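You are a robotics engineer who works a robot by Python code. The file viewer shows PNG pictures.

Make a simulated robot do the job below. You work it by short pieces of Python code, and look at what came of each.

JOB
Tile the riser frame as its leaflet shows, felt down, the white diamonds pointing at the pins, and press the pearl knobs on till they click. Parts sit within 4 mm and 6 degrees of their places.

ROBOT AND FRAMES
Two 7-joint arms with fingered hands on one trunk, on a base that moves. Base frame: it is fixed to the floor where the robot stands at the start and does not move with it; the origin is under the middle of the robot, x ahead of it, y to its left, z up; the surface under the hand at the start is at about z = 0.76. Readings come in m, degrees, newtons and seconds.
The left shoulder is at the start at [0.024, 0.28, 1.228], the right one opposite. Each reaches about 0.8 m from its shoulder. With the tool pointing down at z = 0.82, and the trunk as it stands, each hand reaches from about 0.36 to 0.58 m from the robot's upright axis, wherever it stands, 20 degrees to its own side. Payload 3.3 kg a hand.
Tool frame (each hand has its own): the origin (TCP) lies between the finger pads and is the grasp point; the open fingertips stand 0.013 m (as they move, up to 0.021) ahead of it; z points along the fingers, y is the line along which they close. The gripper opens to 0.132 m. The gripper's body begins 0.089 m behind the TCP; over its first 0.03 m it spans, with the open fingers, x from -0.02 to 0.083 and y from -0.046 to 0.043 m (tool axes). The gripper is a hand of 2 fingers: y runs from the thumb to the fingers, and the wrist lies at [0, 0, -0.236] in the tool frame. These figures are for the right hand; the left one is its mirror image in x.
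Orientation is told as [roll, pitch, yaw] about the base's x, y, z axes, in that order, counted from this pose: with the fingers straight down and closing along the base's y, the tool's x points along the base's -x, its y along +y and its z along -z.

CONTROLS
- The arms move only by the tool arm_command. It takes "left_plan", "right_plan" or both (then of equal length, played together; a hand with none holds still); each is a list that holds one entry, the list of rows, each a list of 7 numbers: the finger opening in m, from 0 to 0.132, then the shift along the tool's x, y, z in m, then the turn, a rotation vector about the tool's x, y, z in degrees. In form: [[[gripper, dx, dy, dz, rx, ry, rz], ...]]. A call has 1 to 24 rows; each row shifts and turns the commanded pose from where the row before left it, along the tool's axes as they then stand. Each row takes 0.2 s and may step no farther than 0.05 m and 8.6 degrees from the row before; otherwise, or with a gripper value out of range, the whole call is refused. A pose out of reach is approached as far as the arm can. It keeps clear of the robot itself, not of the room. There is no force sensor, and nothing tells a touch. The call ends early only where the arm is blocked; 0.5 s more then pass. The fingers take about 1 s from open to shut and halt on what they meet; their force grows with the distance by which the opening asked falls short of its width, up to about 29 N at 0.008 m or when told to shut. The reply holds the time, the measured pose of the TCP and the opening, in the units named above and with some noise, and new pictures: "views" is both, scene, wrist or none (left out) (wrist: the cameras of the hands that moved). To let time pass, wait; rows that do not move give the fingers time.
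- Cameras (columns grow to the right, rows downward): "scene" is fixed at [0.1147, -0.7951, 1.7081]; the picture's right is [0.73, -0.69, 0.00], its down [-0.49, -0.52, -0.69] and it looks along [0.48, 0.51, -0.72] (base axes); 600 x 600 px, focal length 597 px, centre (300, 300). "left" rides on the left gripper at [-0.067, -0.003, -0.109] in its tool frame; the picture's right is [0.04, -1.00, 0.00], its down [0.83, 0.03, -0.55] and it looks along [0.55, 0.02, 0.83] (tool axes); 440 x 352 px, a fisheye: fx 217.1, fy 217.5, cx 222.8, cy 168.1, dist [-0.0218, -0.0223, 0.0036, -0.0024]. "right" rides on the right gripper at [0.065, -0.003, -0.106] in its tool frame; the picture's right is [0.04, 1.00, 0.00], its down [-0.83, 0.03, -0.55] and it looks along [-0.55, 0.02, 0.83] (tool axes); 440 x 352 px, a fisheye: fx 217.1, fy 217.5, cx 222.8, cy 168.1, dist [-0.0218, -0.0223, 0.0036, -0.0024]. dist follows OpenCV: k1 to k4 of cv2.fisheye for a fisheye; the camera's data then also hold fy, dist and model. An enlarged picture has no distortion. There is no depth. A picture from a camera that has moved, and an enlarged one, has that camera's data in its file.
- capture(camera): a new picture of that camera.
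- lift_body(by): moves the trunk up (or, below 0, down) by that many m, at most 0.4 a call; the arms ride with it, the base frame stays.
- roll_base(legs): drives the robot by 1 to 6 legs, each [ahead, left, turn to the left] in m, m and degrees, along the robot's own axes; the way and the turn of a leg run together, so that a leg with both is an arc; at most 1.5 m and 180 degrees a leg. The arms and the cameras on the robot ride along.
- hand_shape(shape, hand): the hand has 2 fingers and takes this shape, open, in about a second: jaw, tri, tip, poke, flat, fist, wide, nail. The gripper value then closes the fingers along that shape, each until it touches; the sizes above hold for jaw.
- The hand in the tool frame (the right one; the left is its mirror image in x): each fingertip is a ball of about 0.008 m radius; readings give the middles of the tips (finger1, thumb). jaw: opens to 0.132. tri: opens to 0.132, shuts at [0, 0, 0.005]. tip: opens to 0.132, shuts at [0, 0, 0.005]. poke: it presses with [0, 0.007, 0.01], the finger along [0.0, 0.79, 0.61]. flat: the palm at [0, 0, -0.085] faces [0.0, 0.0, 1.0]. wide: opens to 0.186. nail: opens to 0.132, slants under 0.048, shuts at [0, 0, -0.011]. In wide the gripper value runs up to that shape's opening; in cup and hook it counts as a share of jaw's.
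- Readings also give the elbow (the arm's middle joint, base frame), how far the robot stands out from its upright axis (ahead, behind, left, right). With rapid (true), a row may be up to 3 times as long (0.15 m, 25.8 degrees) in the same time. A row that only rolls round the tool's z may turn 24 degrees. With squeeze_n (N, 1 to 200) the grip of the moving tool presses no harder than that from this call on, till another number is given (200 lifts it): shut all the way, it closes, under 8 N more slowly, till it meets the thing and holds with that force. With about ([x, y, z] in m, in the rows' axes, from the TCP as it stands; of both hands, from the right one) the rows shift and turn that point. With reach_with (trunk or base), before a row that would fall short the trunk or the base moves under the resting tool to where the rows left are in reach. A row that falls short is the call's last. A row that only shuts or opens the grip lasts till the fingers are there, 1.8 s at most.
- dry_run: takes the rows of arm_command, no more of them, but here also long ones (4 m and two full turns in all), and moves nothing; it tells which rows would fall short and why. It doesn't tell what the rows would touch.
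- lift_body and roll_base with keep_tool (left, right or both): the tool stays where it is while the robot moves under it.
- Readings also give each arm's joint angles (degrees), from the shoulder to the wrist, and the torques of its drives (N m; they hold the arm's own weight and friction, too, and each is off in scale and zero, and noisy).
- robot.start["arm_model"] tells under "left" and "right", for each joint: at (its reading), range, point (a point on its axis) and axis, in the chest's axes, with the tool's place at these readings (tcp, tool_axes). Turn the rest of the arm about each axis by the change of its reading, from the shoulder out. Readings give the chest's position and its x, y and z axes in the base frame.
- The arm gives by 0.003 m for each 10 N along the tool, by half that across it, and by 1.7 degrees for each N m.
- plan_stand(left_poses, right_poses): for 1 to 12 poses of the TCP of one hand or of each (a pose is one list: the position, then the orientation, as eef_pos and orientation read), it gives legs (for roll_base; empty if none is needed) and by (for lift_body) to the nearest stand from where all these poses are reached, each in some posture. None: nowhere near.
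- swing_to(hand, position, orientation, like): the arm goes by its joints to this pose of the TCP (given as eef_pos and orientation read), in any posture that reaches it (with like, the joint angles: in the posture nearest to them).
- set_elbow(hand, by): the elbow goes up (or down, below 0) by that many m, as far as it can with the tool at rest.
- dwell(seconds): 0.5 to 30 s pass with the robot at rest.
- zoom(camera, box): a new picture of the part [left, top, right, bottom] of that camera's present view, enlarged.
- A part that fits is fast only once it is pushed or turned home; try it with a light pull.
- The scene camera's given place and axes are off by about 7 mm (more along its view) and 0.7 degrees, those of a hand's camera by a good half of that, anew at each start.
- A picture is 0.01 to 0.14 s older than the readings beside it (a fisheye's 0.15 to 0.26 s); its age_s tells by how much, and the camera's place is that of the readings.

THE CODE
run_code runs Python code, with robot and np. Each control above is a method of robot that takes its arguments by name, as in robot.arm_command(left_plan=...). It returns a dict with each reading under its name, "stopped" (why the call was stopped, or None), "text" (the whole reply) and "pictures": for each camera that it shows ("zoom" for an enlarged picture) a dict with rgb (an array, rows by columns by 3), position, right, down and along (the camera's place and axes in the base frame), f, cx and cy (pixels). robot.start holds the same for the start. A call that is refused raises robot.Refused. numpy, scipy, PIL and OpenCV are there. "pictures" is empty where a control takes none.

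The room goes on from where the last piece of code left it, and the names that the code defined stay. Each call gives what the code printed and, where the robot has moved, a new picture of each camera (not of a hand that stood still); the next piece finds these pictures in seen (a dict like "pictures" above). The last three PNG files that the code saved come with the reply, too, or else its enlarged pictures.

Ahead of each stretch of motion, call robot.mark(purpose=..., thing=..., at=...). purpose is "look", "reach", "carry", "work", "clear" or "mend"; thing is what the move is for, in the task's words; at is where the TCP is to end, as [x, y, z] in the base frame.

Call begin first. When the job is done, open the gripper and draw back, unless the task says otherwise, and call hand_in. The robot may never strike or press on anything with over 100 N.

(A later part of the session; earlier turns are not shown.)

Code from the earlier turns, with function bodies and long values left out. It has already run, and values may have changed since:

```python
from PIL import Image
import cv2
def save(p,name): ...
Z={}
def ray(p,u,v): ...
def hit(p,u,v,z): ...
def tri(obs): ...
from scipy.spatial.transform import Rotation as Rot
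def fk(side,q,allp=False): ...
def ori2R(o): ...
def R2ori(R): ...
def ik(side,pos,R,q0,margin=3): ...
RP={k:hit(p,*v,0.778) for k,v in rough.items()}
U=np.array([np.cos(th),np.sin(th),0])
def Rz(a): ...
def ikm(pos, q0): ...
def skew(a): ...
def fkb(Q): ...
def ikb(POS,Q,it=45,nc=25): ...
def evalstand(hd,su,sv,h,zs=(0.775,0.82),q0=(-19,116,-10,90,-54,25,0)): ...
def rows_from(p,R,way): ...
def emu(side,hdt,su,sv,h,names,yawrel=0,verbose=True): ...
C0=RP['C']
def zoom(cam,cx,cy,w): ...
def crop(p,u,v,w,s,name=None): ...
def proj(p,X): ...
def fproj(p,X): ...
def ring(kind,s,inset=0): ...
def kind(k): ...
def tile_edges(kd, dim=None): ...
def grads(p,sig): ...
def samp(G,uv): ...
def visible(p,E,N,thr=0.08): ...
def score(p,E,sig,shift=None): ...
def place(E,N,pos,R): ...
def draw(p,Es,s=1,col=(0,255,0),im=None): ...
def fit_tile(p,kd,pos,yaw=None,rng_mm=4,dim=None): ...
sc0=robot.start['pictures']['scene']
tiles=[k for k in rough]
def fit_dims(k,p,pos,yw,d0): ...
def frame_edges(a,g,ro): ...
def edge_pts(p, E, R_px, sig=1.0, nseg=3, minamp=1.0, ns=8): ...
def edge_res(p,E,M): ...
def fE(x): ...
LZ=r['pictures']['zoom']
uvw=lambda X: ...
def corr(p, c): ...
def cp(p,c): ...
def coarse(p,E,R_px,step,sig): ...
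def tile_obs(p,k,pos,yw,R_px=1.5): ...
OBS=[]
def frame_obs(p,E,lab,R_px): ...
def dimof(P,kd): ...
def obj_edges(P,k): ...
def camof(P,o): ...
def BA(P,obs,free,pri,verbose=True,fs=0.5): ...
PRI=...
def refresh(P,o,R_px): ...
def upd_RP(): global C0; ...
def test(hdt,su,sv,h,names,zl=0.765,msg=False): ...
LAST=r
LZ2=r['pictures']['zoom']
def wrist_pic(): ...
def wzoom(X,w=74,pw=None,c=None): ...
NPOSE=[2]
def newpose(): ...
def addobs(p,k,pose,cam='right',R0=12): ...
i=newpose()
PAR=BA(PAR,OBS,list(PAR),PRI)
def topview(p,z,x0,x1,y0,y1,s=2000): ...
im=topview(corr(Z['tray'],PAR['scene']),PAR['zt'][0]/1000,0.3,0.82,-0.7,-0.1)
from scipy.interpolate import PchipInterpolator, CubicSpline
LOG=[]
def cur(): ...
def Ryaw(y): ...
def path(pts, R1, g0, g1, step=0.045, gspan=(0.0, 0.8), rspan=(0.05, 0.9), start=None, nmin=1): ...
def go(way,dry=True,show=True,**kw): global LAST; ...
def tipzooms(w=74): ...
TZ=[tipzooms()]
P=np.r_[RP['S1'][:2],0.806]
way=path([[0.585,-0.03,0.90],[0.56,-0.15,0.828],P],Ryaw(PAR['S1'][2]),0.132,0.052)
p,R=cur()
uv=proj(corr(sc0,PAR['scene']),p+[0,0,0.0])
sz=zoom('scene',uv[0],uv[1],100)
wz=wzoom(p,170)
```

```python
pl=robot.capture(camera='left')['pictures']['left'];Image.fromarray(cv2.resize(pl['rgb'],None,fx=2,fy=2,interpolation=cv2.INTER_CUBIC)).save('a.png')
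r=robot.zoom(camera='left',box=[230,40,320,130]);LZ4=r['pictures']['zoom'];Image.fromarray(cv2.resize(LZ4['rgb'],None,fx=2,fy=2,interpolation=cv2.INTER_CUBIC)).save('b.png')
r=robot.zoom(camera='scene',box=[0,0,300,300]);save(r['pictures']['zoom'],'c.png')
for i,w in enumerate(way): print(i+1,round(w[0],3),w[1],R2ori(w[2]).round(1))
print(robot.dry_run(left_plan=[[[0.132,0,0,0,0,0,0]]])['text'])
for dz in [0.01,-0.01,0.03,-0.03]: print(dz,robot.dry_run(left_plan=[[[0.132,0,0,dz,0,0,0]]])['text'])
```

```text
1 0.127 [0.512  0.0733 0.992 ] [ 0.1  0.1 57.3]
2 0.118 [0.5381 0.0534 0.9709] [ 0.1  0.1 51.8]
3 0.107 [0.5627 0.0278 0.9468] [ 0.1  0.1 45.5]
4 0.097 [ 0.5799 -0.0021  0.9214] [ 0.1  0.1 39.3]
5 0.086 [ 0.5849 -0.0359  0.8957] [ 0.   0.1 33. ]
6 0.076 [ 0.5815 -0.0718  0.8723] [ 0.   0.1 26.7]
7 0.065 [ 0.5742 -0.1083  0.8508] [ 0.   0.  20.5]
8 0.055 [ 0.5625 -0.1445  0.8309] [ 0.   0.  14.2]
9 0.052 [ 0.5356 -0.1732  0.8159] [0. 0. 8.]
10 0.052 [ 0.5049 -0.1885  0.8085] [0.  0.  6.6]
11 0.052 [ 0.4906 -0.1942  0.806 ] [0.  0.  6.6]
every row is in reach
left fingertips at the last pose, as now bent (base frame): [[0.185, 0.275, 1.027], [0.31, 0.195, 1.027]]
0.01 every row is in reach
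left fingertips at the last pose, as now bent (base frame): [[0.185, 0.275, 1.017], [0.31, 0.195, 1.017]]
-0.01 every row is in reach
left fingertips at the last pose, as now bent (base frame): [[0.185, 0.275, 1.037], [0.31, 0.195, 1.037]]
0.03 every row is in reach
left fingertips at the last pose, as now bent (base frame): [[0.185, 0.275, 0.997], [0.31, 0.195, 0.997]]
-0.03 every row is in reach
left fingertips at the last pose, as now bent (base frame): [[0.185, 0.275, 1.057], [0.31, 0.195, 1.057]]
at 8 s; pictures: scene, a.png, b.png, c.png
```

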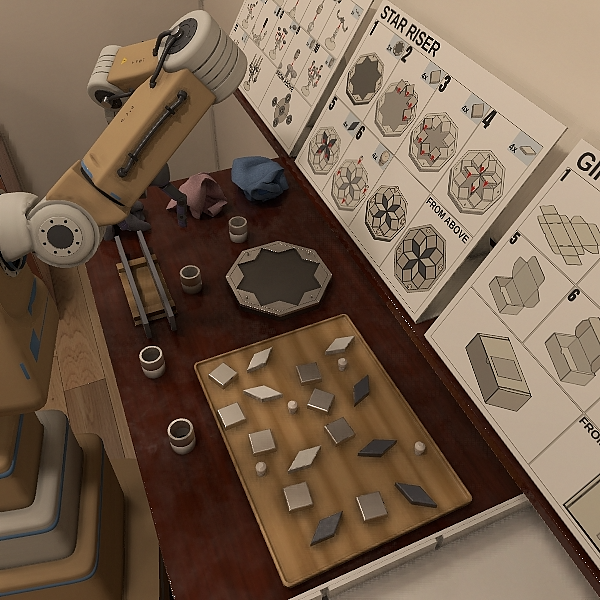

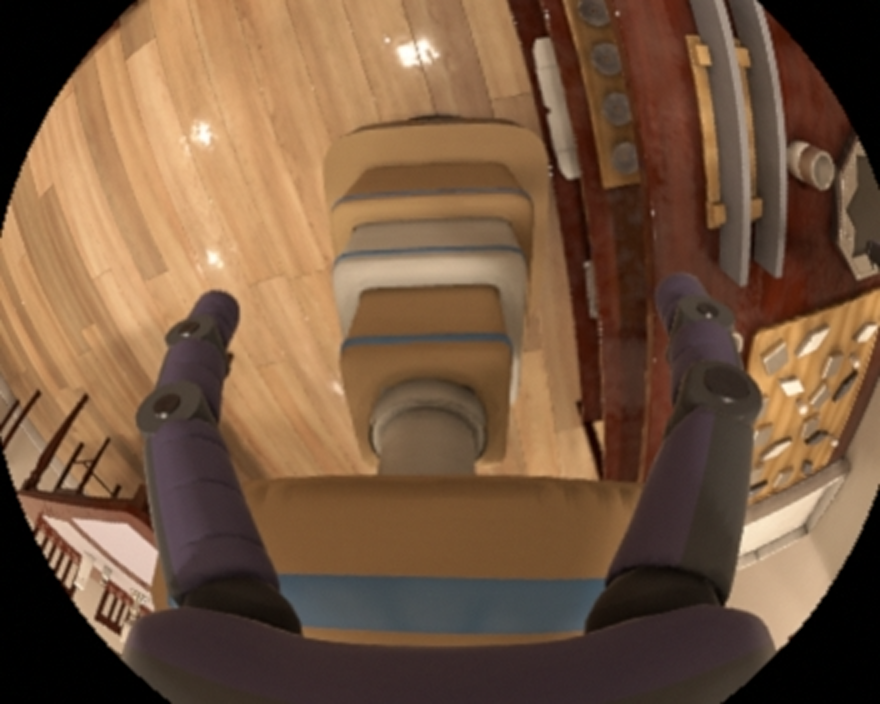

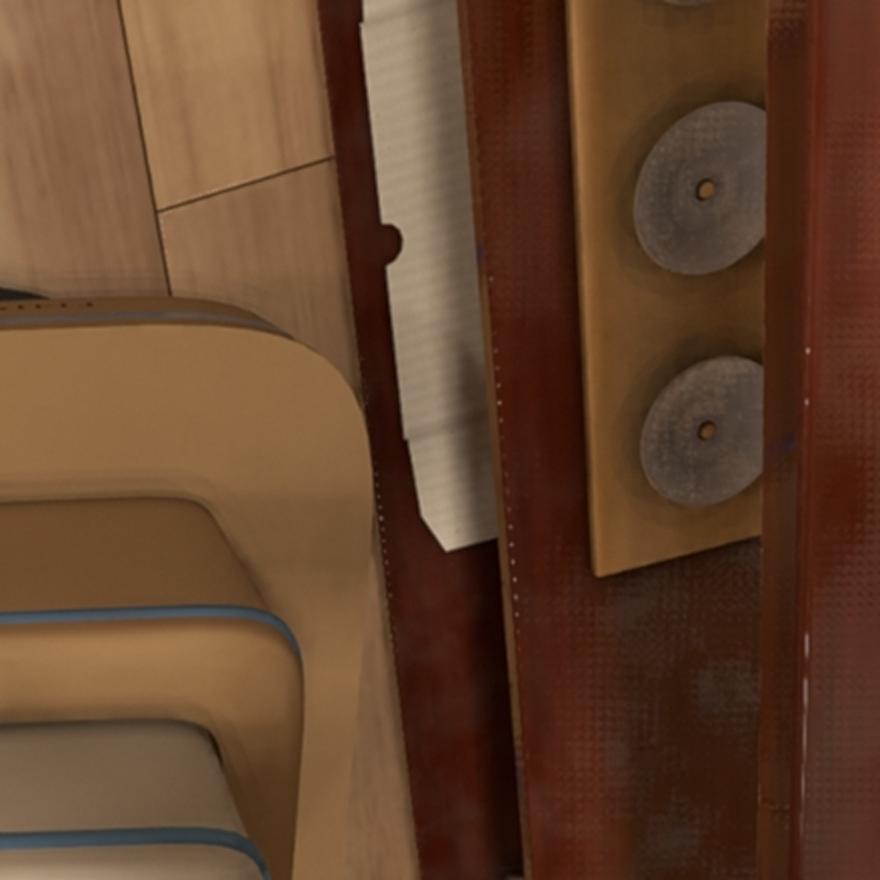

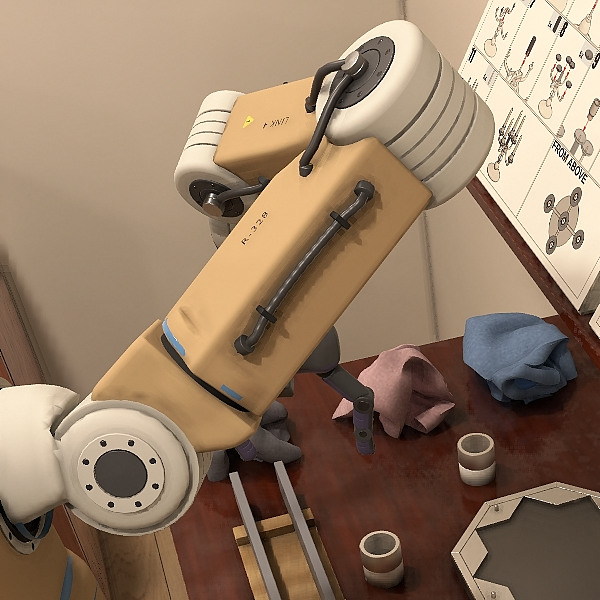

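```python
print('carton corner',tri([(LZ,273/2,555/2),(LZ4,447/2,551/2),(LZ2,246/2,779/2)]))
print('carton notch',tri([(LZ,261/2,487/2),(LZ4,402/2,242/2),(LZ2,221/2,604/2)]))
print('post foot',tri([(LZ,207/2,303/2),(LZ2,108/2,138/2)]))
print('shelf-post',tri([(LZ,220/2,290/2),(LZ2,129/2,96/2)]))
for z in [0.08,0.1,0.12,0.15,0.18,0.22,0.25]:
    print(z,'shelf u',round(hit(LZ4,340/2,200/2,z)@U,4),round(hit(LZ4,408/2,800/2,z)@U,4),'base u',round(hit(LZ4,369/2,440/2,z)@U,4))
print(LZ4['position'],LZ4['position']@U)
r=robot.dwell(seconds=0.5) if False else None
```

```text
carton corner (array([ 0.3888, -0.0358,  0.1973]), [np.float64(0.005656178133460419), np.float64(0.003029971360165223), np.float64(0.0026271188245860703)])
carton notch (array([0.4443, 0.1125, 0.1592]), [np.float64(0.003484401697165854), np.float64(0.0017471792604329237), np.float64(0.0017392074410609386)])
post foot (array([0.4898, 0.4327, 0.2463]), [np.float64(0.005070252028158401), np.float64(0.005070252028158283)])
shelf-post (array([0.5324, 0.4476, 0.1809]), [np.float64(0.0011801200282084703), np.float64(0.0011801200282083445)])
0.08 shelf u 0.3674 0.3625 base u 0.3667
0.1 shelf u 0.3637 0.359 base u 0.3631
0.12 shelf u 0.3601 0.3554 base u 0.3595
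0.15 shelf u 0.3546 0.3501 base u 0.3541
0.18 shelf u 0.3492 0.3448 base u 0.3486
0.22 shelf u 0.3419 0.3377 base u 0.3414
0.25 shelf u 0.3364 0.3324 base u 0.3359
[0.2877 0.2896 1.1398] 0.1745274905531197
at 8 s; pictures: none, as the robot has not moved
```

```python
i=newpose();o=addobs(wzoom(C0,125),'F',i)
robot.mark(purpose='reach',thing='square tile 1',at=[float(P[0]),float(P[1]),0.772])
way=path([[0.585,-0.04,0.895],[0.56,-0.15,0.828],P],Ryaw(PAR['S1'][2]),0.09,0.052,step=0.04)
go(way)
print(LAST['text'])
p,R=cur();uv=proj(corr(sc0,PAR['scene']),p+[0,0,0.0]);sz=zoom('scene',uv[0],uv[1],100)
Image.fromarray(cv2.resize(sz['rgb'],None,fx=1.5,fy=1.5,interpolation=cv2.INTER_CUBIC)).save('a.png')
wz=wzoom(p,170);Image.fromarray(cv2.resize(wz['rgb'],None,fx=2,fy=2,interpolation=cv2.INTER_CUBIC)).save('b.png')
```

```text
F shift [-1. -1.] 71
t 11.4 stop None pos [ 0.49   -0.1949  0.8072] err mm [-0.6 -0.7  1.2] ori [0.0, -0.2, 6.6] w 0.052 tips [[0.0, 0.0335, -0.0077], [-0.0002, -0.0352, -0.0087]] q [19.3, 118.3, -89.4, 143.3, -19.7, -23.9, 59.2]
t: 11.4
left_eef_pos: [0.2485, 0.2355, 1.0298]
left_orientation: [0.1, 0.1, 57.3]
left_width: 0.132
left_shape: jaw
left_fingertips: [[0.0005, 0.0737, 0.005], [0.0, -0.0746, 0.0047]]
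left_joint angles: [124.4, -14.5, -88.8, 87.1, -83.8, 31.9, -76.2]
left_joint torques: [10.08, 5.78, 3.58, -2.35, 0.09, -0.16, 0.1]
left_elbow: [0.056, 0.3277, 1.3316]
right_eef_pos: [0.49, -0.1949, 0.8072]
right_orientation: [0.0, -0.2, 6.6]
right_width: 0.052
right_shape: nail
right_fingertips: [[0.0, 0.0335, -0.0077], [-0.0002, -0.0352, -0.0087]]
right_joint angles: [19.3, 118.3, -89.4, 143.3, -19.7, -23.9, 59.2]
right_joint torques: [0.42, 10.19, 0.71, 1.52, 0.02, 0.02, -0.07]
right_elbow: [0.526, -0.2902, 1.2903]
right joints allow a turn about the tool's z of: [110.0, -230.0]
trunk travel left (down, up): [-0.464, 0.297]
robot x, y, heading: [0.072, 0.0147, 57.4]
stands out: [0.374, 0.301, 0.341, 0.614]
chest position: [0.0765, 0.0202, 1.1829]
chest axes: [[0.5397, 0.8413, -0.0309], [-0.8417, 0.54, 0.0026], [0.0189, 0.0246, 0.9995]]
at 11 s; pictures: scene, right, a.png, b.png
```

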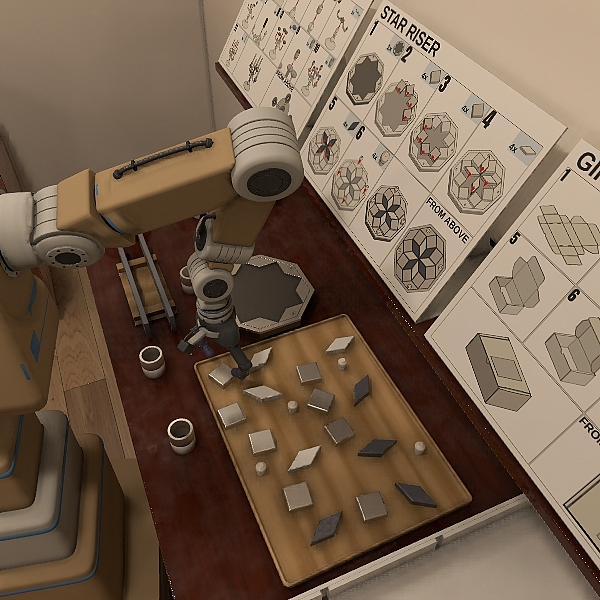

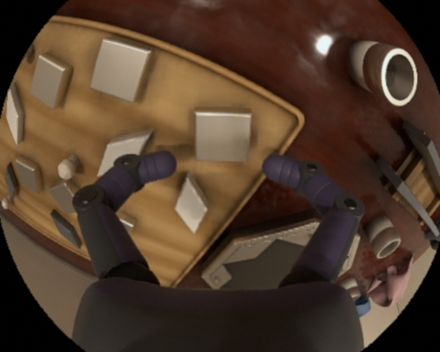

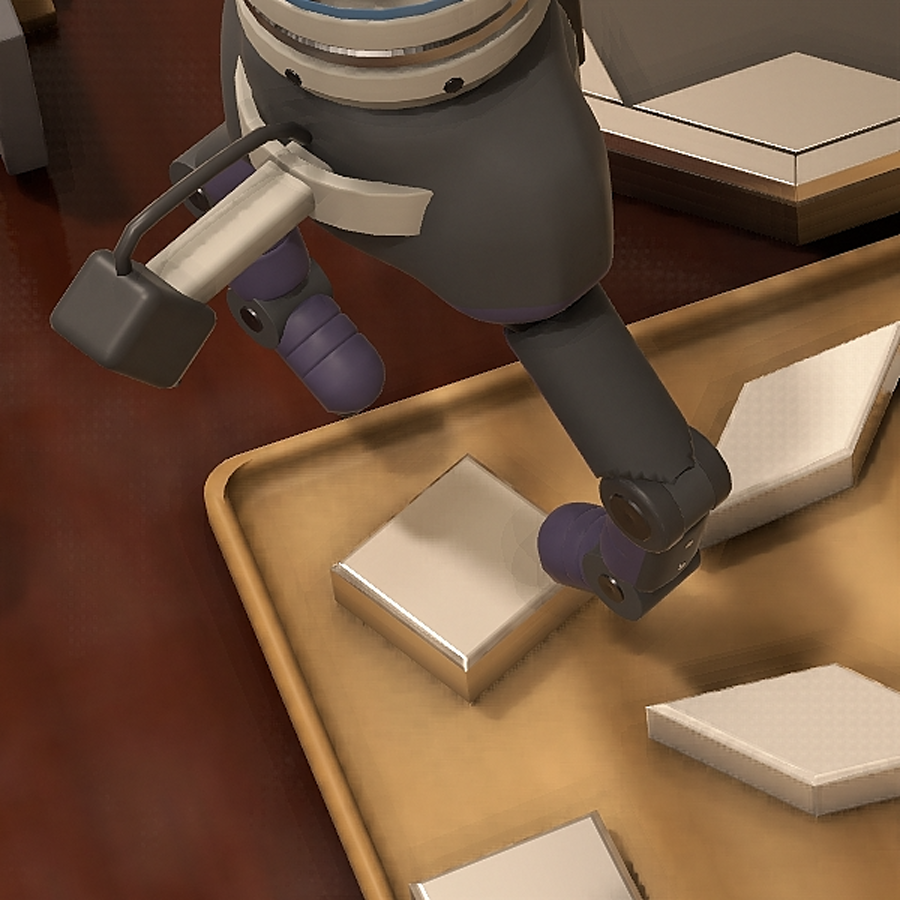

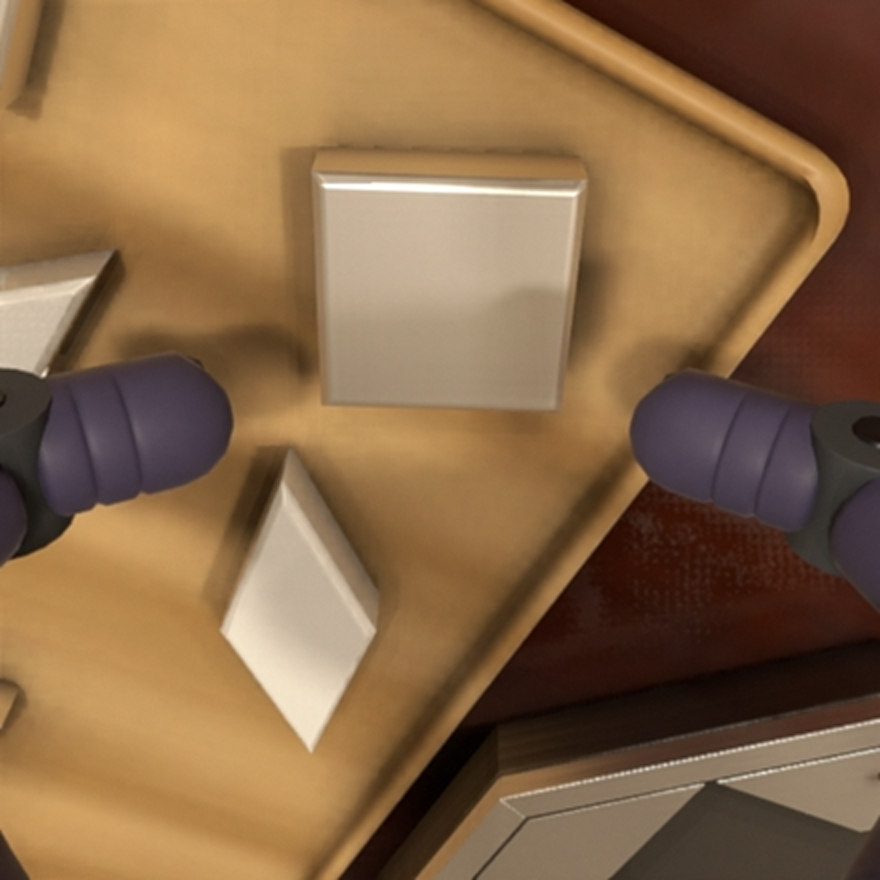

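```python
i=newpose();pw=wrist_pic()
for k,w in [('S1',80),('S2',85),('W1',74),('S3',74)]: addobs(wzoom(RP[k]-[0,0,0.004],w,pw),k,i,R0=26)
PAR=BA(PAR,OBS,list(PAR),PRI,verbose=False)
for o in OBS:
    if o['pose']==i: refresh(PAR,o,3)
PAR=BA(PAR,OBS,list(PAR),PRI);upd_RP()
Image.fromarray(np.hstack([draw(camof(PAR,o),obj_edges(PAR,o['obj'])[0][visible(camof(PAR,o),*obj_edges(PAR,o['obj']))],1) for o in OBS if o['pose']==i])).save('a.png')
TZ.append(tipzooms());TZ[-1]['scene']=sz;TZ[-1]['pose']=i;TZ[0]['pose']=2
def sphere(q,X,r,ang=np.linspace(0,2*np.pi,49)):
    d=X-q['position'];D=np.linalg.norm(d);d/=D;a=np.cross(q['down'],d);a/=np.linalg.norm(a);b=np.cross(d,a)
    return X-d*r*r/D+r*np.sqrt(1-r*r/D/D)*(np.cos(ang)[:,None]*a+np.sin(ang)[:,None]*b)
def loop(P): return np.stack([P[:-1],P[1:]],1)
ims=[]
for T in TZ:
    for t,p in zip(T['tips'],T['pics']):
        q=corr(p,PAR['right']);ims.append(draw(q,loop(sphere(q,T['p']+T['R']@t,0.008)),1))
Image.fromarray(np.hstack(ims)).save('b.png')
T=TZ[1];q=corr(sz,PAR['scene']);Image.fromarray(draw(q,np.vstack([loop(sphere(q,T['p']+T['R']@t,0.008)) for t in T['tips']]),2)).save('c.png')
```

```text
S1 shift [ 1. -3.] 18
S2 shift [-3. -4.] 18
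W1 shift [-2. -3.] 16
S3 shift [-3. -2.] 21
scene [ 3.59  7.43  7.13 -0.02  0.06 -0.93] +- [2.2  2.33 2.86 0.05 0.11 0.12]
right [ 2.   -3.26 -5.   -0.37 -0.15  0.08] +- [1.09 1.74 2.38 0.07 0.11 0.14]
zt [770.37] +- [2.83]
F [748.46 -62.37 772.98   4.37] +- [1.56 1.85 2.84 0.16]
Fd [ 42.01   0.45 110.56] +- [0.09 0.02 0.24]
dS [41.11 11.15  1.48  1.44] +- [0.11 0.12 0.09 0.04]
dD [40.89 10.89  1.74  0.96] +- [0.13 0.12 0.09 0.05]
('pose', 0) [ 0.34 -0.2   0.04  0.03  0.1  -0.02] +- [0.45 0.43 0.45 0.07 0.07 0.06]
('pose', 1) [-0.52 -0.56 -0.53  0.16 -0.25  0.12] +- [0.43 0.44 0.44 0.07 0.06 0.06]
('pose', 2) [ 0.1   0.39  0.1  -0.1   0.04 -0.07] +- [0.45 0.45 0.45 0.08 0.07 0.08]
('pose', 3) [ 0.27  0.3   0.05 -0.07  0.06 -0.04] +- [0.44 0.45 0.45 0.08 0.07 0.08]
('pose', 4) [-0.15 -0.02  0.19 -0.05  0.04  0.02] +- [0.43 0.39 0.46 0.08 0.08 0.07]
median res [0.29, 0.23, 0.27, 0.22, 0.4, 0.47, 0.58, 0.6, 0.27, 0.17, 0.35, 0.25, 0.23, 0.45, 0.18, 1.18, 0.15, 0.15, 0.23, 0.22, 0.28, 0.16, 0.76, 0.43, 0.49, 0.56, 0.3, 0.24, 0.23, 0.16, 0.39, 0.16, 0.3, 0.37, 0.41, 1.11, 0.77, 0.38, 0.47]
at 11 s; pictures: a.png, b.png, c.png
```

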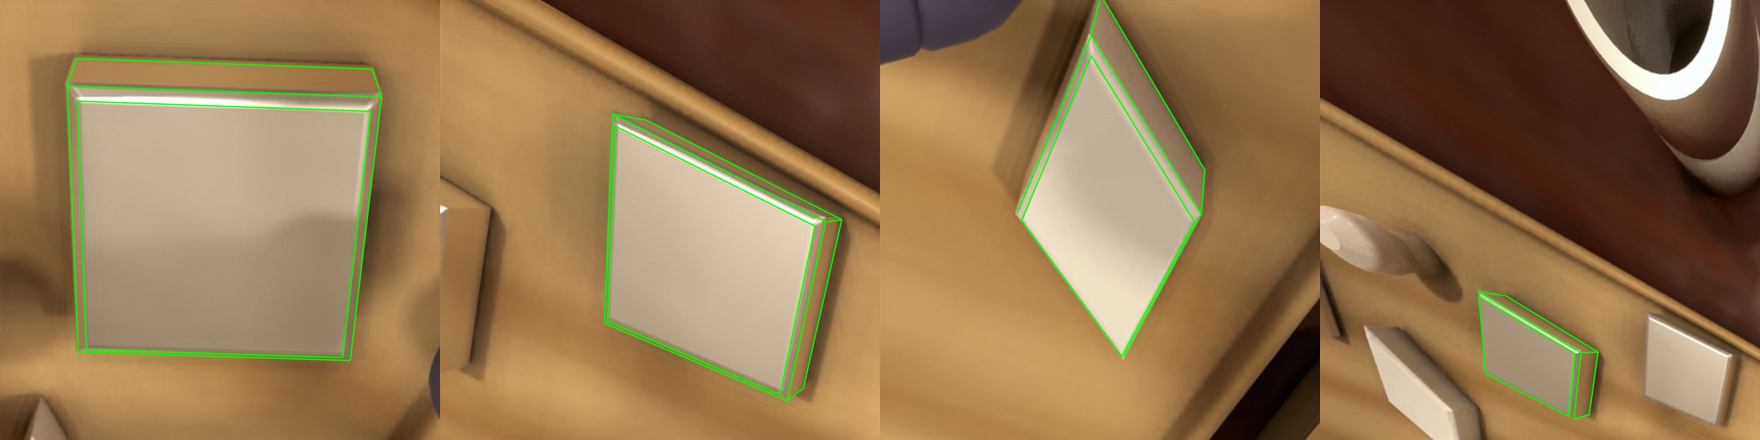

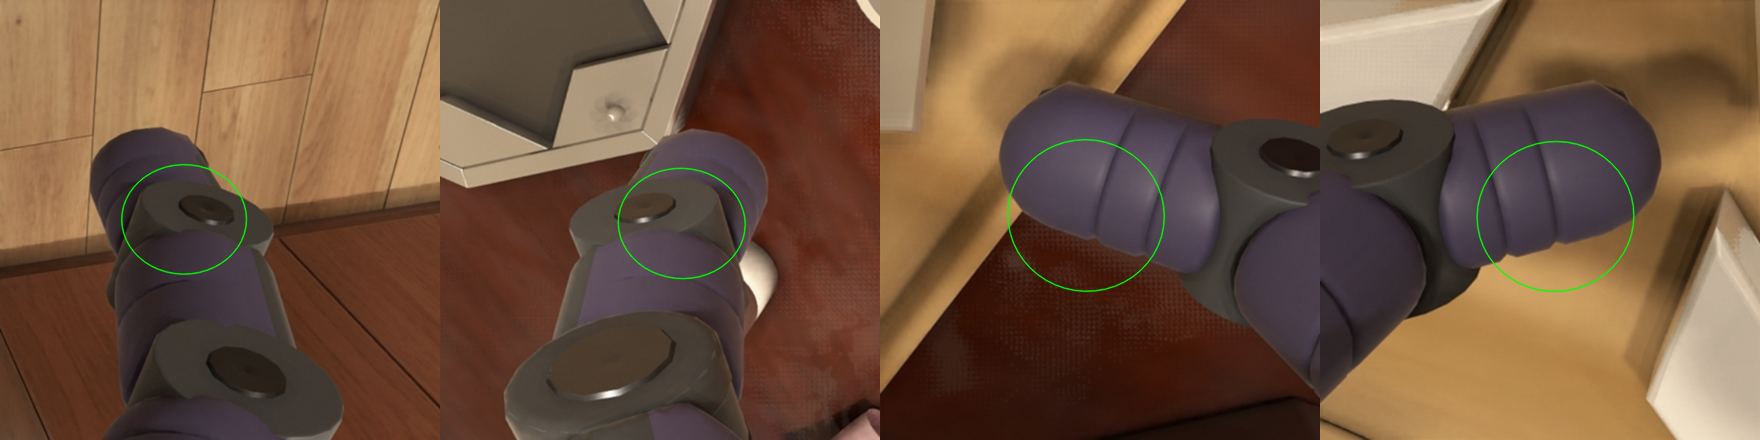

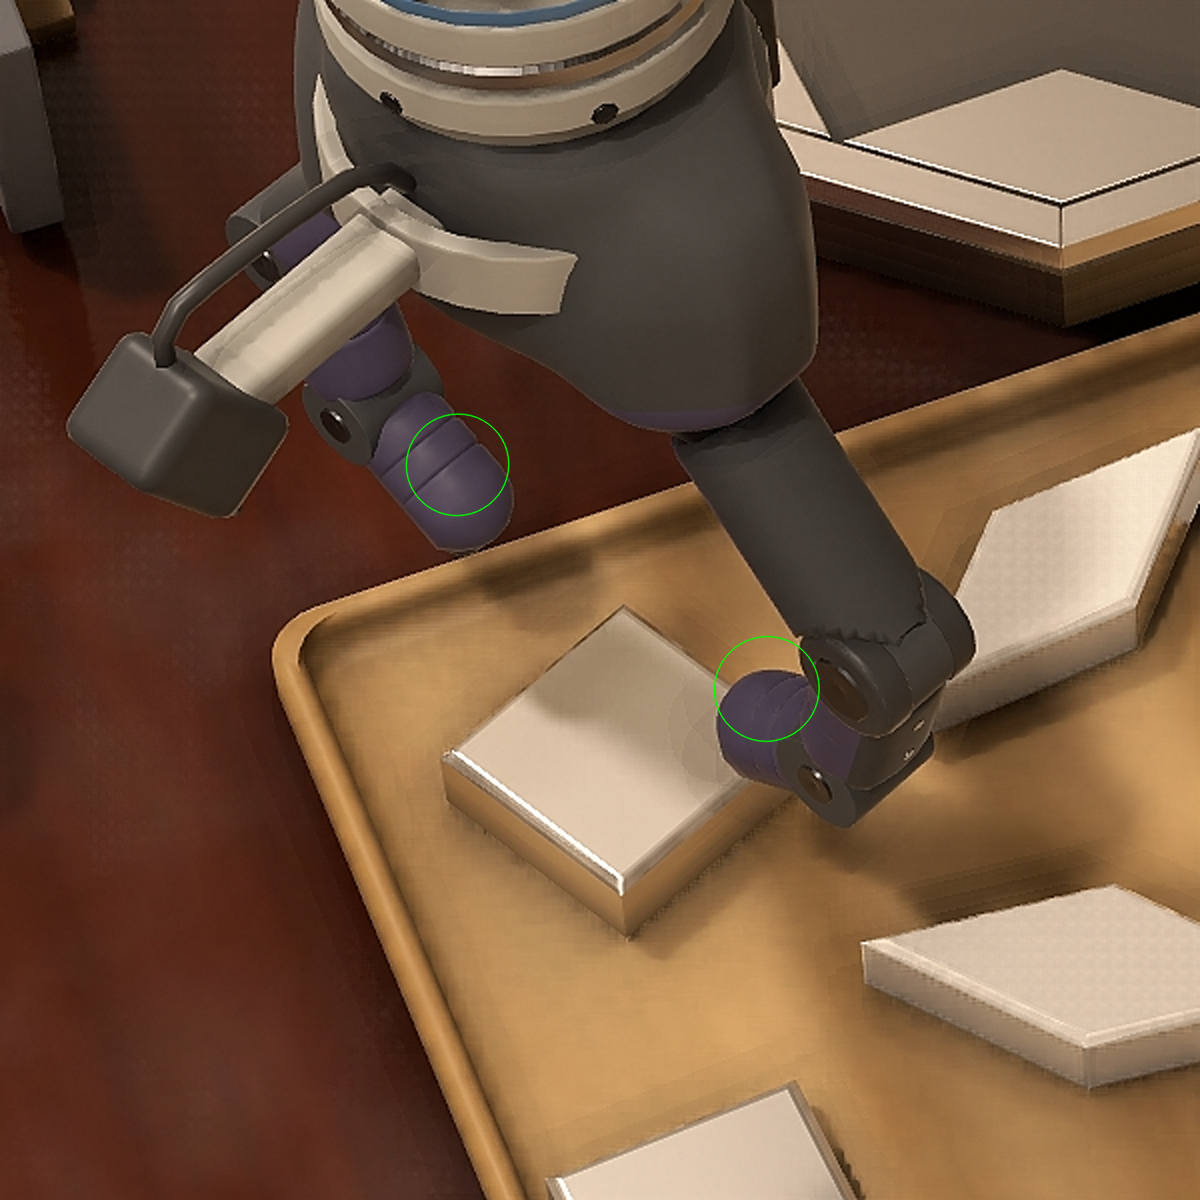

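```python
import inspect
def BA(P,obs,free,pri,verbose=True,fs=0.5,nit=7):
    idx={};n=0
    for k in free: idx[k]=slice(n,n+len(P[k]));n+=len(P[k])
    def unpack(x):
        Q=dict(P)
        for k in free: Q[k]=x[idx[k]]
        return Q
    obs=[o for o in obs if len(o['M'])]
    def res_o(Q,o):
        if 'fun' in o: return o['fun'](Q,o)*o.get('w',1.0)
        return edge_res(camof(Q,o),obj_edges(Q,o['obj'])[0],o['M'])*o.get('w',1.0)
    def deps(o):
        d=o['deps'] if 'fun' in o else [o['cam'],('pose',o.get('pose')),o['obj']]+(['Fd'] if o['obj']=='F' else ['zt','d'+kind(o['obj'])])
        return [k for k in d if k in idx]
    x=np.concatenate([P[k] for k in free]).astype(float)
    for it in range(nit):
        Q=unpack(x);H=np.zeros((n,n));g=np.zeros(n);rs=[]
        for o in obs:
            r0=res_o(Q,o);rs.append(r0);cols=[];J=[]
            for k in deps(o):
                for j in range(len(Q[k])):
                    Q2=dict(Q);v=Q[k].copy();v[j]+=1e-3;Q2[k]=v;J.append((res_o(Q2,o)-r0)/1e-3);cols.append(idx[k].start+j)
            if not cols: continue
            J=np.array(J).T;w=1/(1+(r0/(fs if it>1 else fs*30))**2)/0.8**2
            H[np.ix_(cols,cols)]+=J.T@(J*w[:,None]);g[cols]+=J.T@(w*r0)
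        for k,(mu,sg) in pri.items():
            if k in idx:
                ii=np.arange(n)[idx[k]];H[ii,ii]+=1/np.array(sg)**2;g[ii]+=(x[ii]-mu)/np.array(sg)**2
        H+=1e-6*np.eye(n);x=x-np.linalg.solve(H,g)
    Q=unpack(x);sd=np.sqrt(np.diag(np.linalg.inv(H)))
    if verbose:
        for k in free:
            if k not in tiles and k[0]!='pose': print(k,Q[k].round(2),'+-',sd[idx[k]].round(2))
        print('pose rms',np.sqrt(np.mean([Q[k]**2 for k in free if k[0]=='pose'],0)).round(2))
        print('median res',[round(float(np.median(abs(r))),2) for r in rs])
    return Q
def tip_fun(P,o):
    q=corr(o['p'],P[o['cam']]);M=o['M']
    D=q['along']+np.outer((M[:,0]-q['cx'])/q['f'],q['right'])+np.outer((M[:,1]-q['cy'])/q['f'],q['down']);D/=np.linalg.norm(D,axis=1)[:,None]
    return np.linalg.norm(np.cross(D,o['X']-q['position']),axis=1)*1000-P['rt'][0]
def tip_obs(p,cam,X,a0,a1,shift,R_px=10):
    q=cp(p,PAR[cam]);E=loop(sphere(q,X+shift,0.008,np.radians(np.linspace(a0,a1,9))))
    M=edge_pts(q,E,R_px,nseg=1,minamp=1.0)[:,2:4]
    return dict(p=p,cam=cam,obj='tip',pose=None,X=X,M=M,fun=tip_fun,deps=[cam,'rt'],w=1.2)
sh=np.array([0,0,-0.0095]);TO=[]
T=TZ[0];X=[T['p']+T['R']@t for t in T['tips']]
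TO+=[tip_obs(T['pics'][0],'right',X[0],160,300,sh),tip_obs(T['pics'][1],'right',X[1],240,380,sh)]
T=TZ[1];X=[T['p']+T['R']@t for t in T['tips']]
TO+=[tip_obs(T['pics'][0],'right',X[0],105,225,sh),tip_obs(T['pics'][1],'right',X[1],-40,75,sh),tip_obs(sz,'scene',X[0],-30,100,sh,5),tip_obs(sz,'scene',X[1],150,290,sh,5)]
PAR['rt']=np.array([8.0]);PRI['rt']=(8.0,[0.3]);PRI['right']=(0,[3,3,10,.3,.3,.3])
OBS+=TO;PAR=BA(PAR,OBS,list(PAR),PRI,nit=9);upd_RP()
ims=[]
for o in TO:
    q=corr(o['p'],PAR[o['cam']]);im=draw(q,loop(sphere(q,o['X'],PAR['rt'][0]/1000)),1)
    for u,v in o['M']: cv2.circle(im,(int(u),int(v)),2,(255,0,0),-1)
    u=proj(q,o['X']).astype(int);w=110 if o['cam']=='right' else 45
    ims.append(cv2.resize(im[u[1]-w:u[1]+w,u[0]-w:u[0]+w],(440,440)))
Image.fromarray(np.vstack([np.hstack(ims[:3]),np.hstack(ims[3:])])).save('b.png')
```

```text
scene [ 3.16  1.61  0.2   0.01  0.11 -0.87] +- [1.44 1.1  1.84 0.05 0.08 0.08]
right [  1.46   2.47 -13.33  -0.34  -0.16   0.17] +- [0.29 0.29 0.84 0.07 0.08 0.09]
zt [780.28] +- [0.78]
F [748.6  -63.09 782.85   4.29] +- [0.59 0.79 0.8  0.11]
Fd [ 42.01   0.45 110.56] +- [0.07 0.02 0.17]
dS [41.12 11.15  1.46  1.44] +- [0.09 0.12 0.09 0.04]
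dD [40.87 10.88  1.74  0.97] +- [0.11 0.12 0.09 0.05]
rt [8.18] +- [0.13]
pose rms [0.32 0.35 0.29 0.09 0.13 0.06]
median res [0.32, 0.23, 0.22, 0.25, 0.41, 0.49, 0.58, 0.62, 0.26, 0.17, 0.35, 0.26, 0.23, 0.38, 0.18, 1.18, 0.13, 0.14, 0.26, 0.2, 0.29, 0.17, 0.77, 0.4, 0.54, 0.57, 0.33, 0.26, 0.21, 0.19, 0.37, 0.14, 0.3, 0.37, 0.39, 1.16, 0.81, 0.33, 0.38, 0.81, 0.96, 0.43, 0.08, 0.26, 0.18]
at 11 s; pictures: b.png
```

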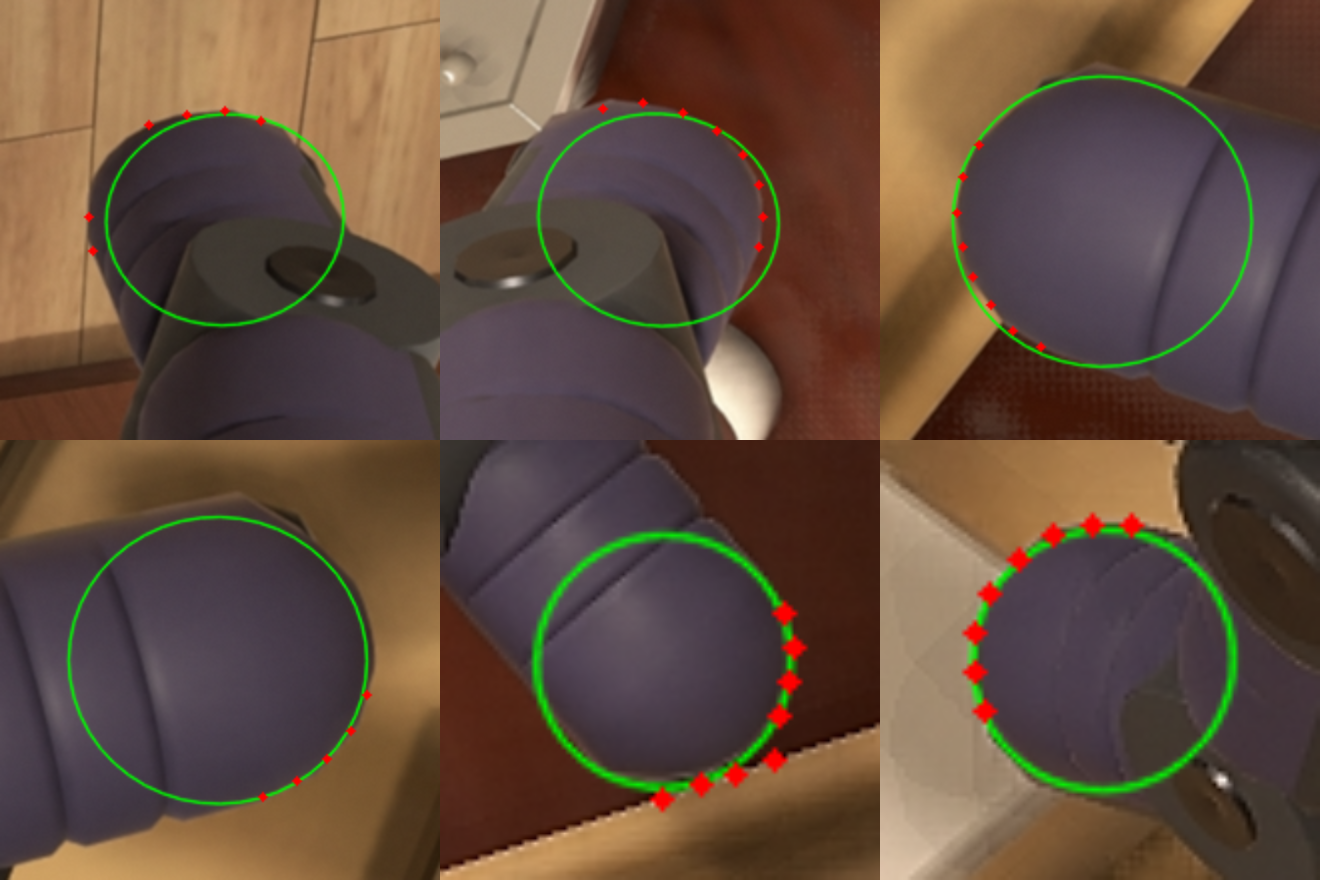

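```python
def tc(p,r):
    R=ori2R(r['right_orientation']);A=np.c_[p['right'],p['down'],p['along']]
    return R.T@(p['position']-np.array(r['right_eef_pos'])),R.T@A
print(tc(robot.start['pictures']['right'],robot.start));print(tc(pw,LAST))
print(tc(TZ[0]['pics'][0],dict(right_orientation=R2ori(TZ[0]['R']),right_eef_pos=TZ[0]['p'])))
robot.mark(purpose='reach',thing='square tile 1',at=[float(RP['S1'][0]),float(RP['S1'][1]),0.783])
LAST=robot.hand_shape(shape='jaw',hand='right');print(LAST['right_eef_pos'],LAST['right_fingertips'])
P=np.r_[RP['S1'][:2],0.801];R1=Ryaw(PAR['S1'][2]);p,R=cur()
way=[(0.052,p+(P-p)*t,R1) for t in [0.2,0.5,0.8,1]]
go(way,views='wrist');print(tc(LAST['pictures']['right'],LAST));pw=wrist_pic();print(tc(pw,LAST))
p,R=cur();uv=proj(corr(sc0,PAR['scene']),p+[0,0,0.0]);sz=zoom('scene',uv[0],uv[1],100)
q=corr(sz,PAR['scene']);Image.fromarray(draw(q,np.vstack([loop(sphere(q,p+R@np.array(t),0.008)) for t in LAST['right_fingertips']]),1.5)).save('a.png')
wz=wzoom(p,150);q=corr(wz,PAR['right']);Image.fromarray(draw(q,np.vstack([loop(sphere(q,p+R@np.array(t),0.008)) for t in LAST['right_fingertips']]+[obj_edges(PAR,'S1')[0]]),2.5)).save('b.png')
```

```text
(array([ 0.0656, -0.004 , -0.1057]), array([[ 0.0402, -0.8327, -0.5522],
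       [ 0.9991,  0.0334,  0.0226],
       [-0.0004, -0.5526,  0.8334]]))
(array([ 0.0664, -0.0026, -0.1044]), array([[ 0.0419, -0.8328, -0.5519],
       [ 0.9991,  0.0348,  0.0233],
       [-0.0001, -0.5524,  0.8335]]))
(array([ 0.0663, -0.0031, -0.1044]), array([[ 0.0391, -0.8334, -0.5513],
       [ 0.9992,  0.0326,  0.0217],
       [-0.0001, -0.5517,  0.8341]]))
[0.49, -0.1948, 0.8072] [[0.0001, 0.073, 0.0047], [-0.0005, -0.0736, 0.0058]]
t 13.6 stop None pos [ 0.4894 -0.1934  0.7985] err mm [-0.2  0.3 -2.5] ori [0.0, -0.2, 6.6] w 0.0734 tips [[0.0001, 0.0381, 0.0048], [0.0002, -0.0485, 0.005]] q [19.2, 116.8, -89.6, 142.6, -19.5, -24.8, 59.2]
(array([ 0.066 , -0.0032, -0.1066]), array([[ 0.0403, -0.8334, -0.5512],
       [ 0.9992,  0.0338,  0.0222],
       [ 0.0002, -0.5517,  0.8341]]))
(array([ 0.066 , -0.0032, -0.1066]), array([[ 0.0403, -0.8334, -0.5512],
       [ 0.9992,  0.0338,  0.0222],
       [ 0.0002, -0.5517,  0.8341]]))
at 14 s; pictures: scene, right, a.png, b.png
```

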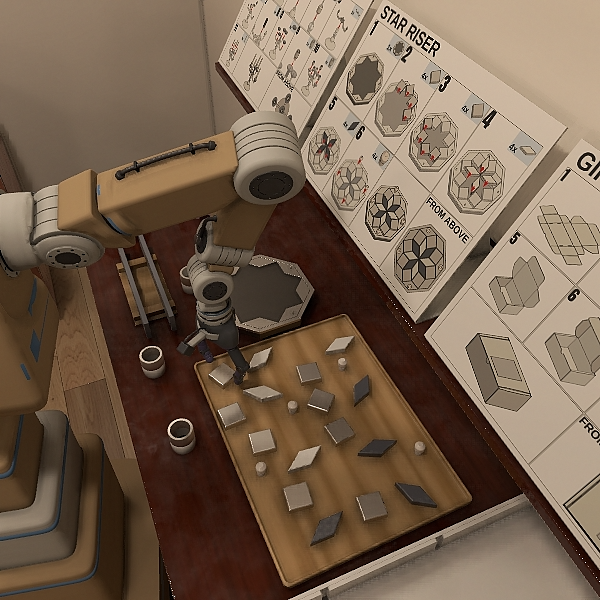

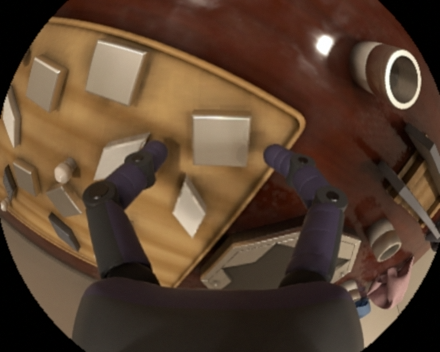

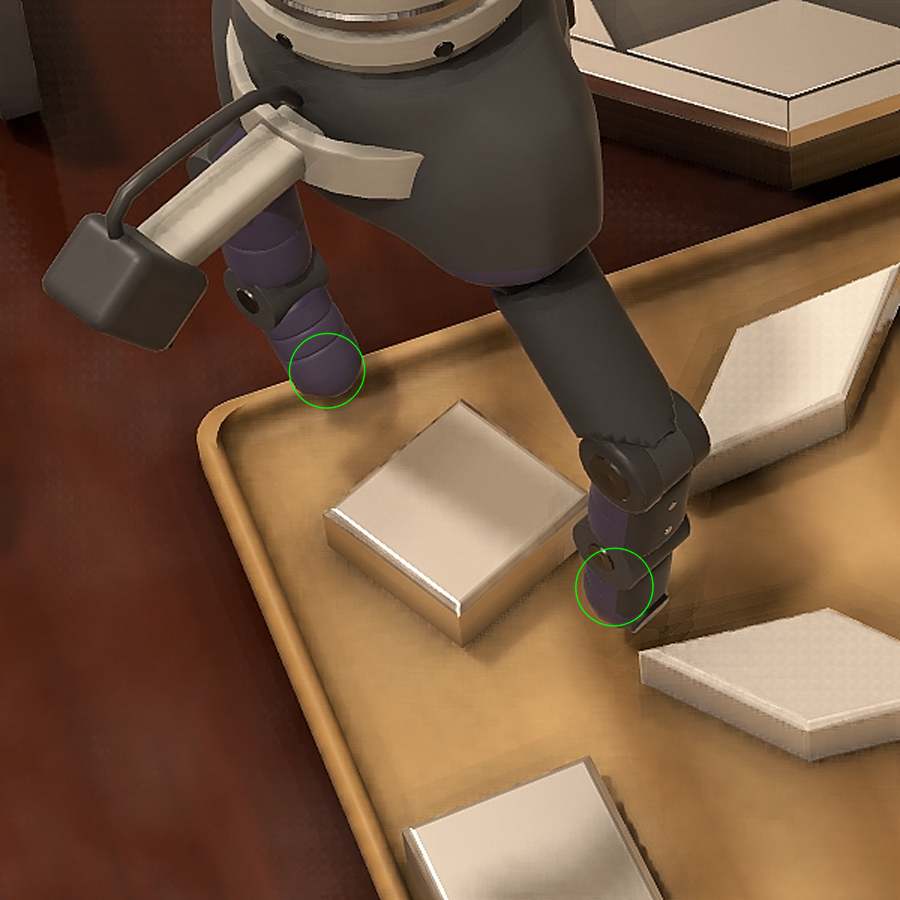

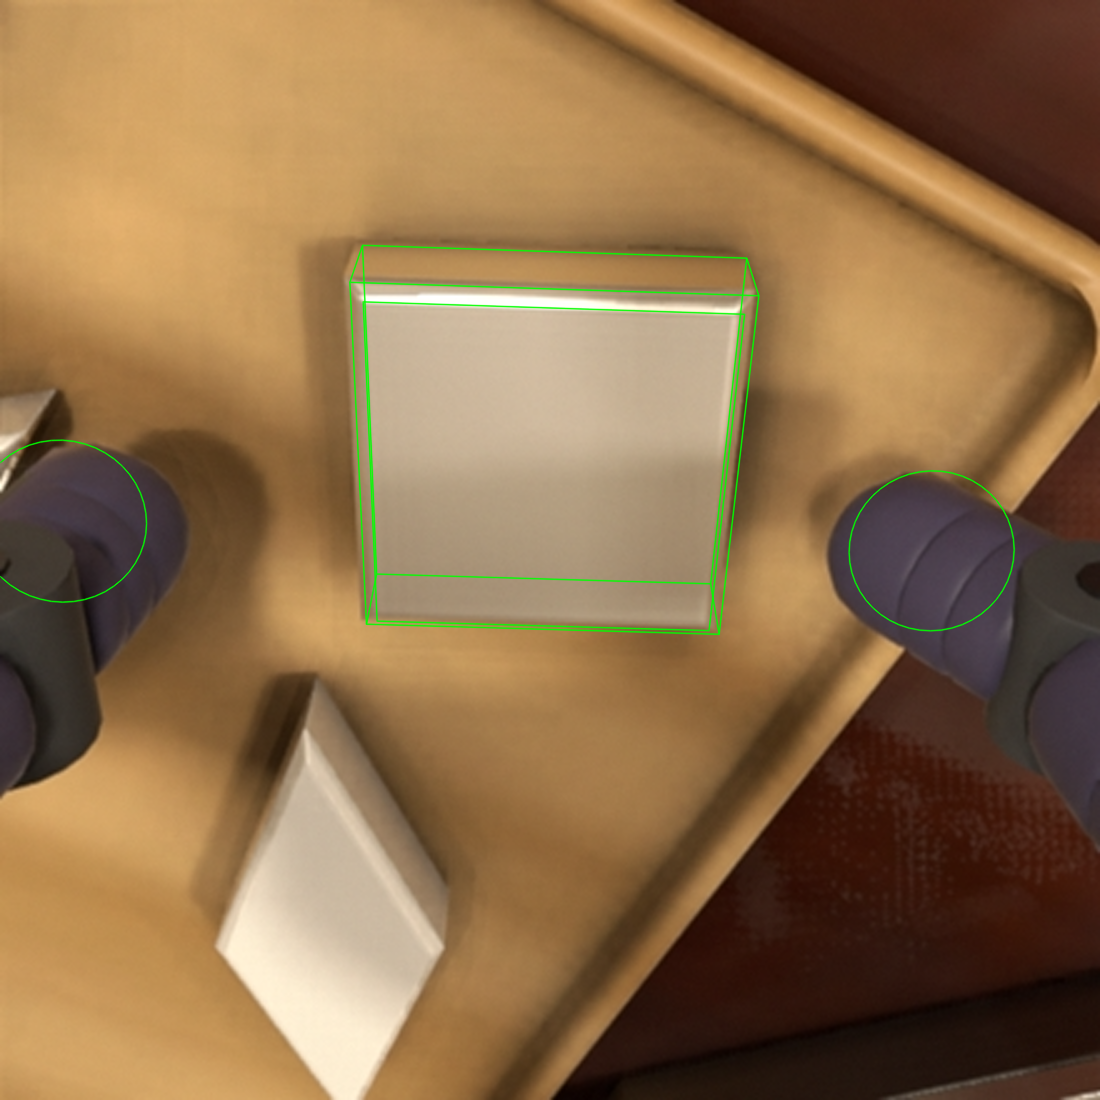

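```python
TCAM=np.array([0.0652,-0.003,-0.106])
A_=np.array([[0.0403,-0.8331,-0.5517],[0.9992,0.0336,0.0224],[-0.0001,-0.5521,0.8338]]);u_,_,vt=np.linalg.svd(A_);RCAM=u_@vt
def toolpose(p):
    A=np.c_[p['right'],p['down'],p['along']];u_,_,vt=np.linalg.svd(A);R=u_@vt@RCAM.T
    return p['position']-R@TCAM,R
def cur(): return toolpose(wrist_pic())
for j,(T,ii) in enumerate([(TZ[0],0),(TZ[0],1),(TZ[1],0),(TZ[1],1),(TZ[1],0),(TZ[1],1)]):
    p,R=toolpose(T['pics'][0]);TO[j]['X']=p+R@T['tips'][ii]
PAR=BA(PAR,OBS,list(PAR),PRI);upd_RP()
p,R=cur();print(p,R2ori(R));print(robot.dry_run(right_plan=[[[0.052,0,0,0,0,0,0]]])['text'])
wz=wzoom(p,150);q=corr(wz,PAR['right']);Image.fromarray(draw(q,obj_edges(PAR,'S1')[0],2.5)).save('b.png')
```

```text
scene [ 1.85  2.97  1.9  -0.    0.11 -0.87] +- [1.42 1.09 1.72 0.05 0.07 0.07]
right [  1.97   0.79 -12.45  -0.36  -0.15   0.18] +- [0.28 0.27 0.68 0.07 0.08 0.08]
zt [778.98] +- [0.68]
F [747.14 -63.14 781.61   4.28] +- [0.59 0.71 0.69 0.1 ]
Fd [ 41.96   0.45 110.42] +- [0.07 0.02 0.17]
dS [41.06 11.14  1.48  1.43] +- [0.09 0.12 0.09 0.04]
dD [40.82 10.87  1.73  0.96] +- [0.11 0.12 0.09 0.05]
rt [8.22] +- [0.12]
pose rms [0.31 0.35 0.24 0.09 0.12 0.07]
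median res [0.29, 0.23, 0.21, 0.23, 0.39, 0.48, 0.58, 0.61, 0.27, 0.16, 0.37, 0.27, 0.23, 0.4, 0.18, 1.18, 0.14, 0.14, 0.28, 0.21, 0.29, 0.17, 0.78, 0.42, 0.54, 0.54, 0.33, 0.25, 0.24, 0.17, 0.36, 0.15, 0.31, 0.4, 0.38, 1.16, 0.82, 0.33, 0.4, 0.31, 0.39, 0.33, 0.12, 0.37, 0.22]
[ 0.4885 -0.1937  0.7992] [-0.0109 -0.1648  6.6019]
every row is in reach
right fingertips at the last pose, as now bent (base frame): [[0.485, -0.16, 0.795], [0.494, -0.233, 0.795]]
at 14 s; pictures: scene, b.png
```

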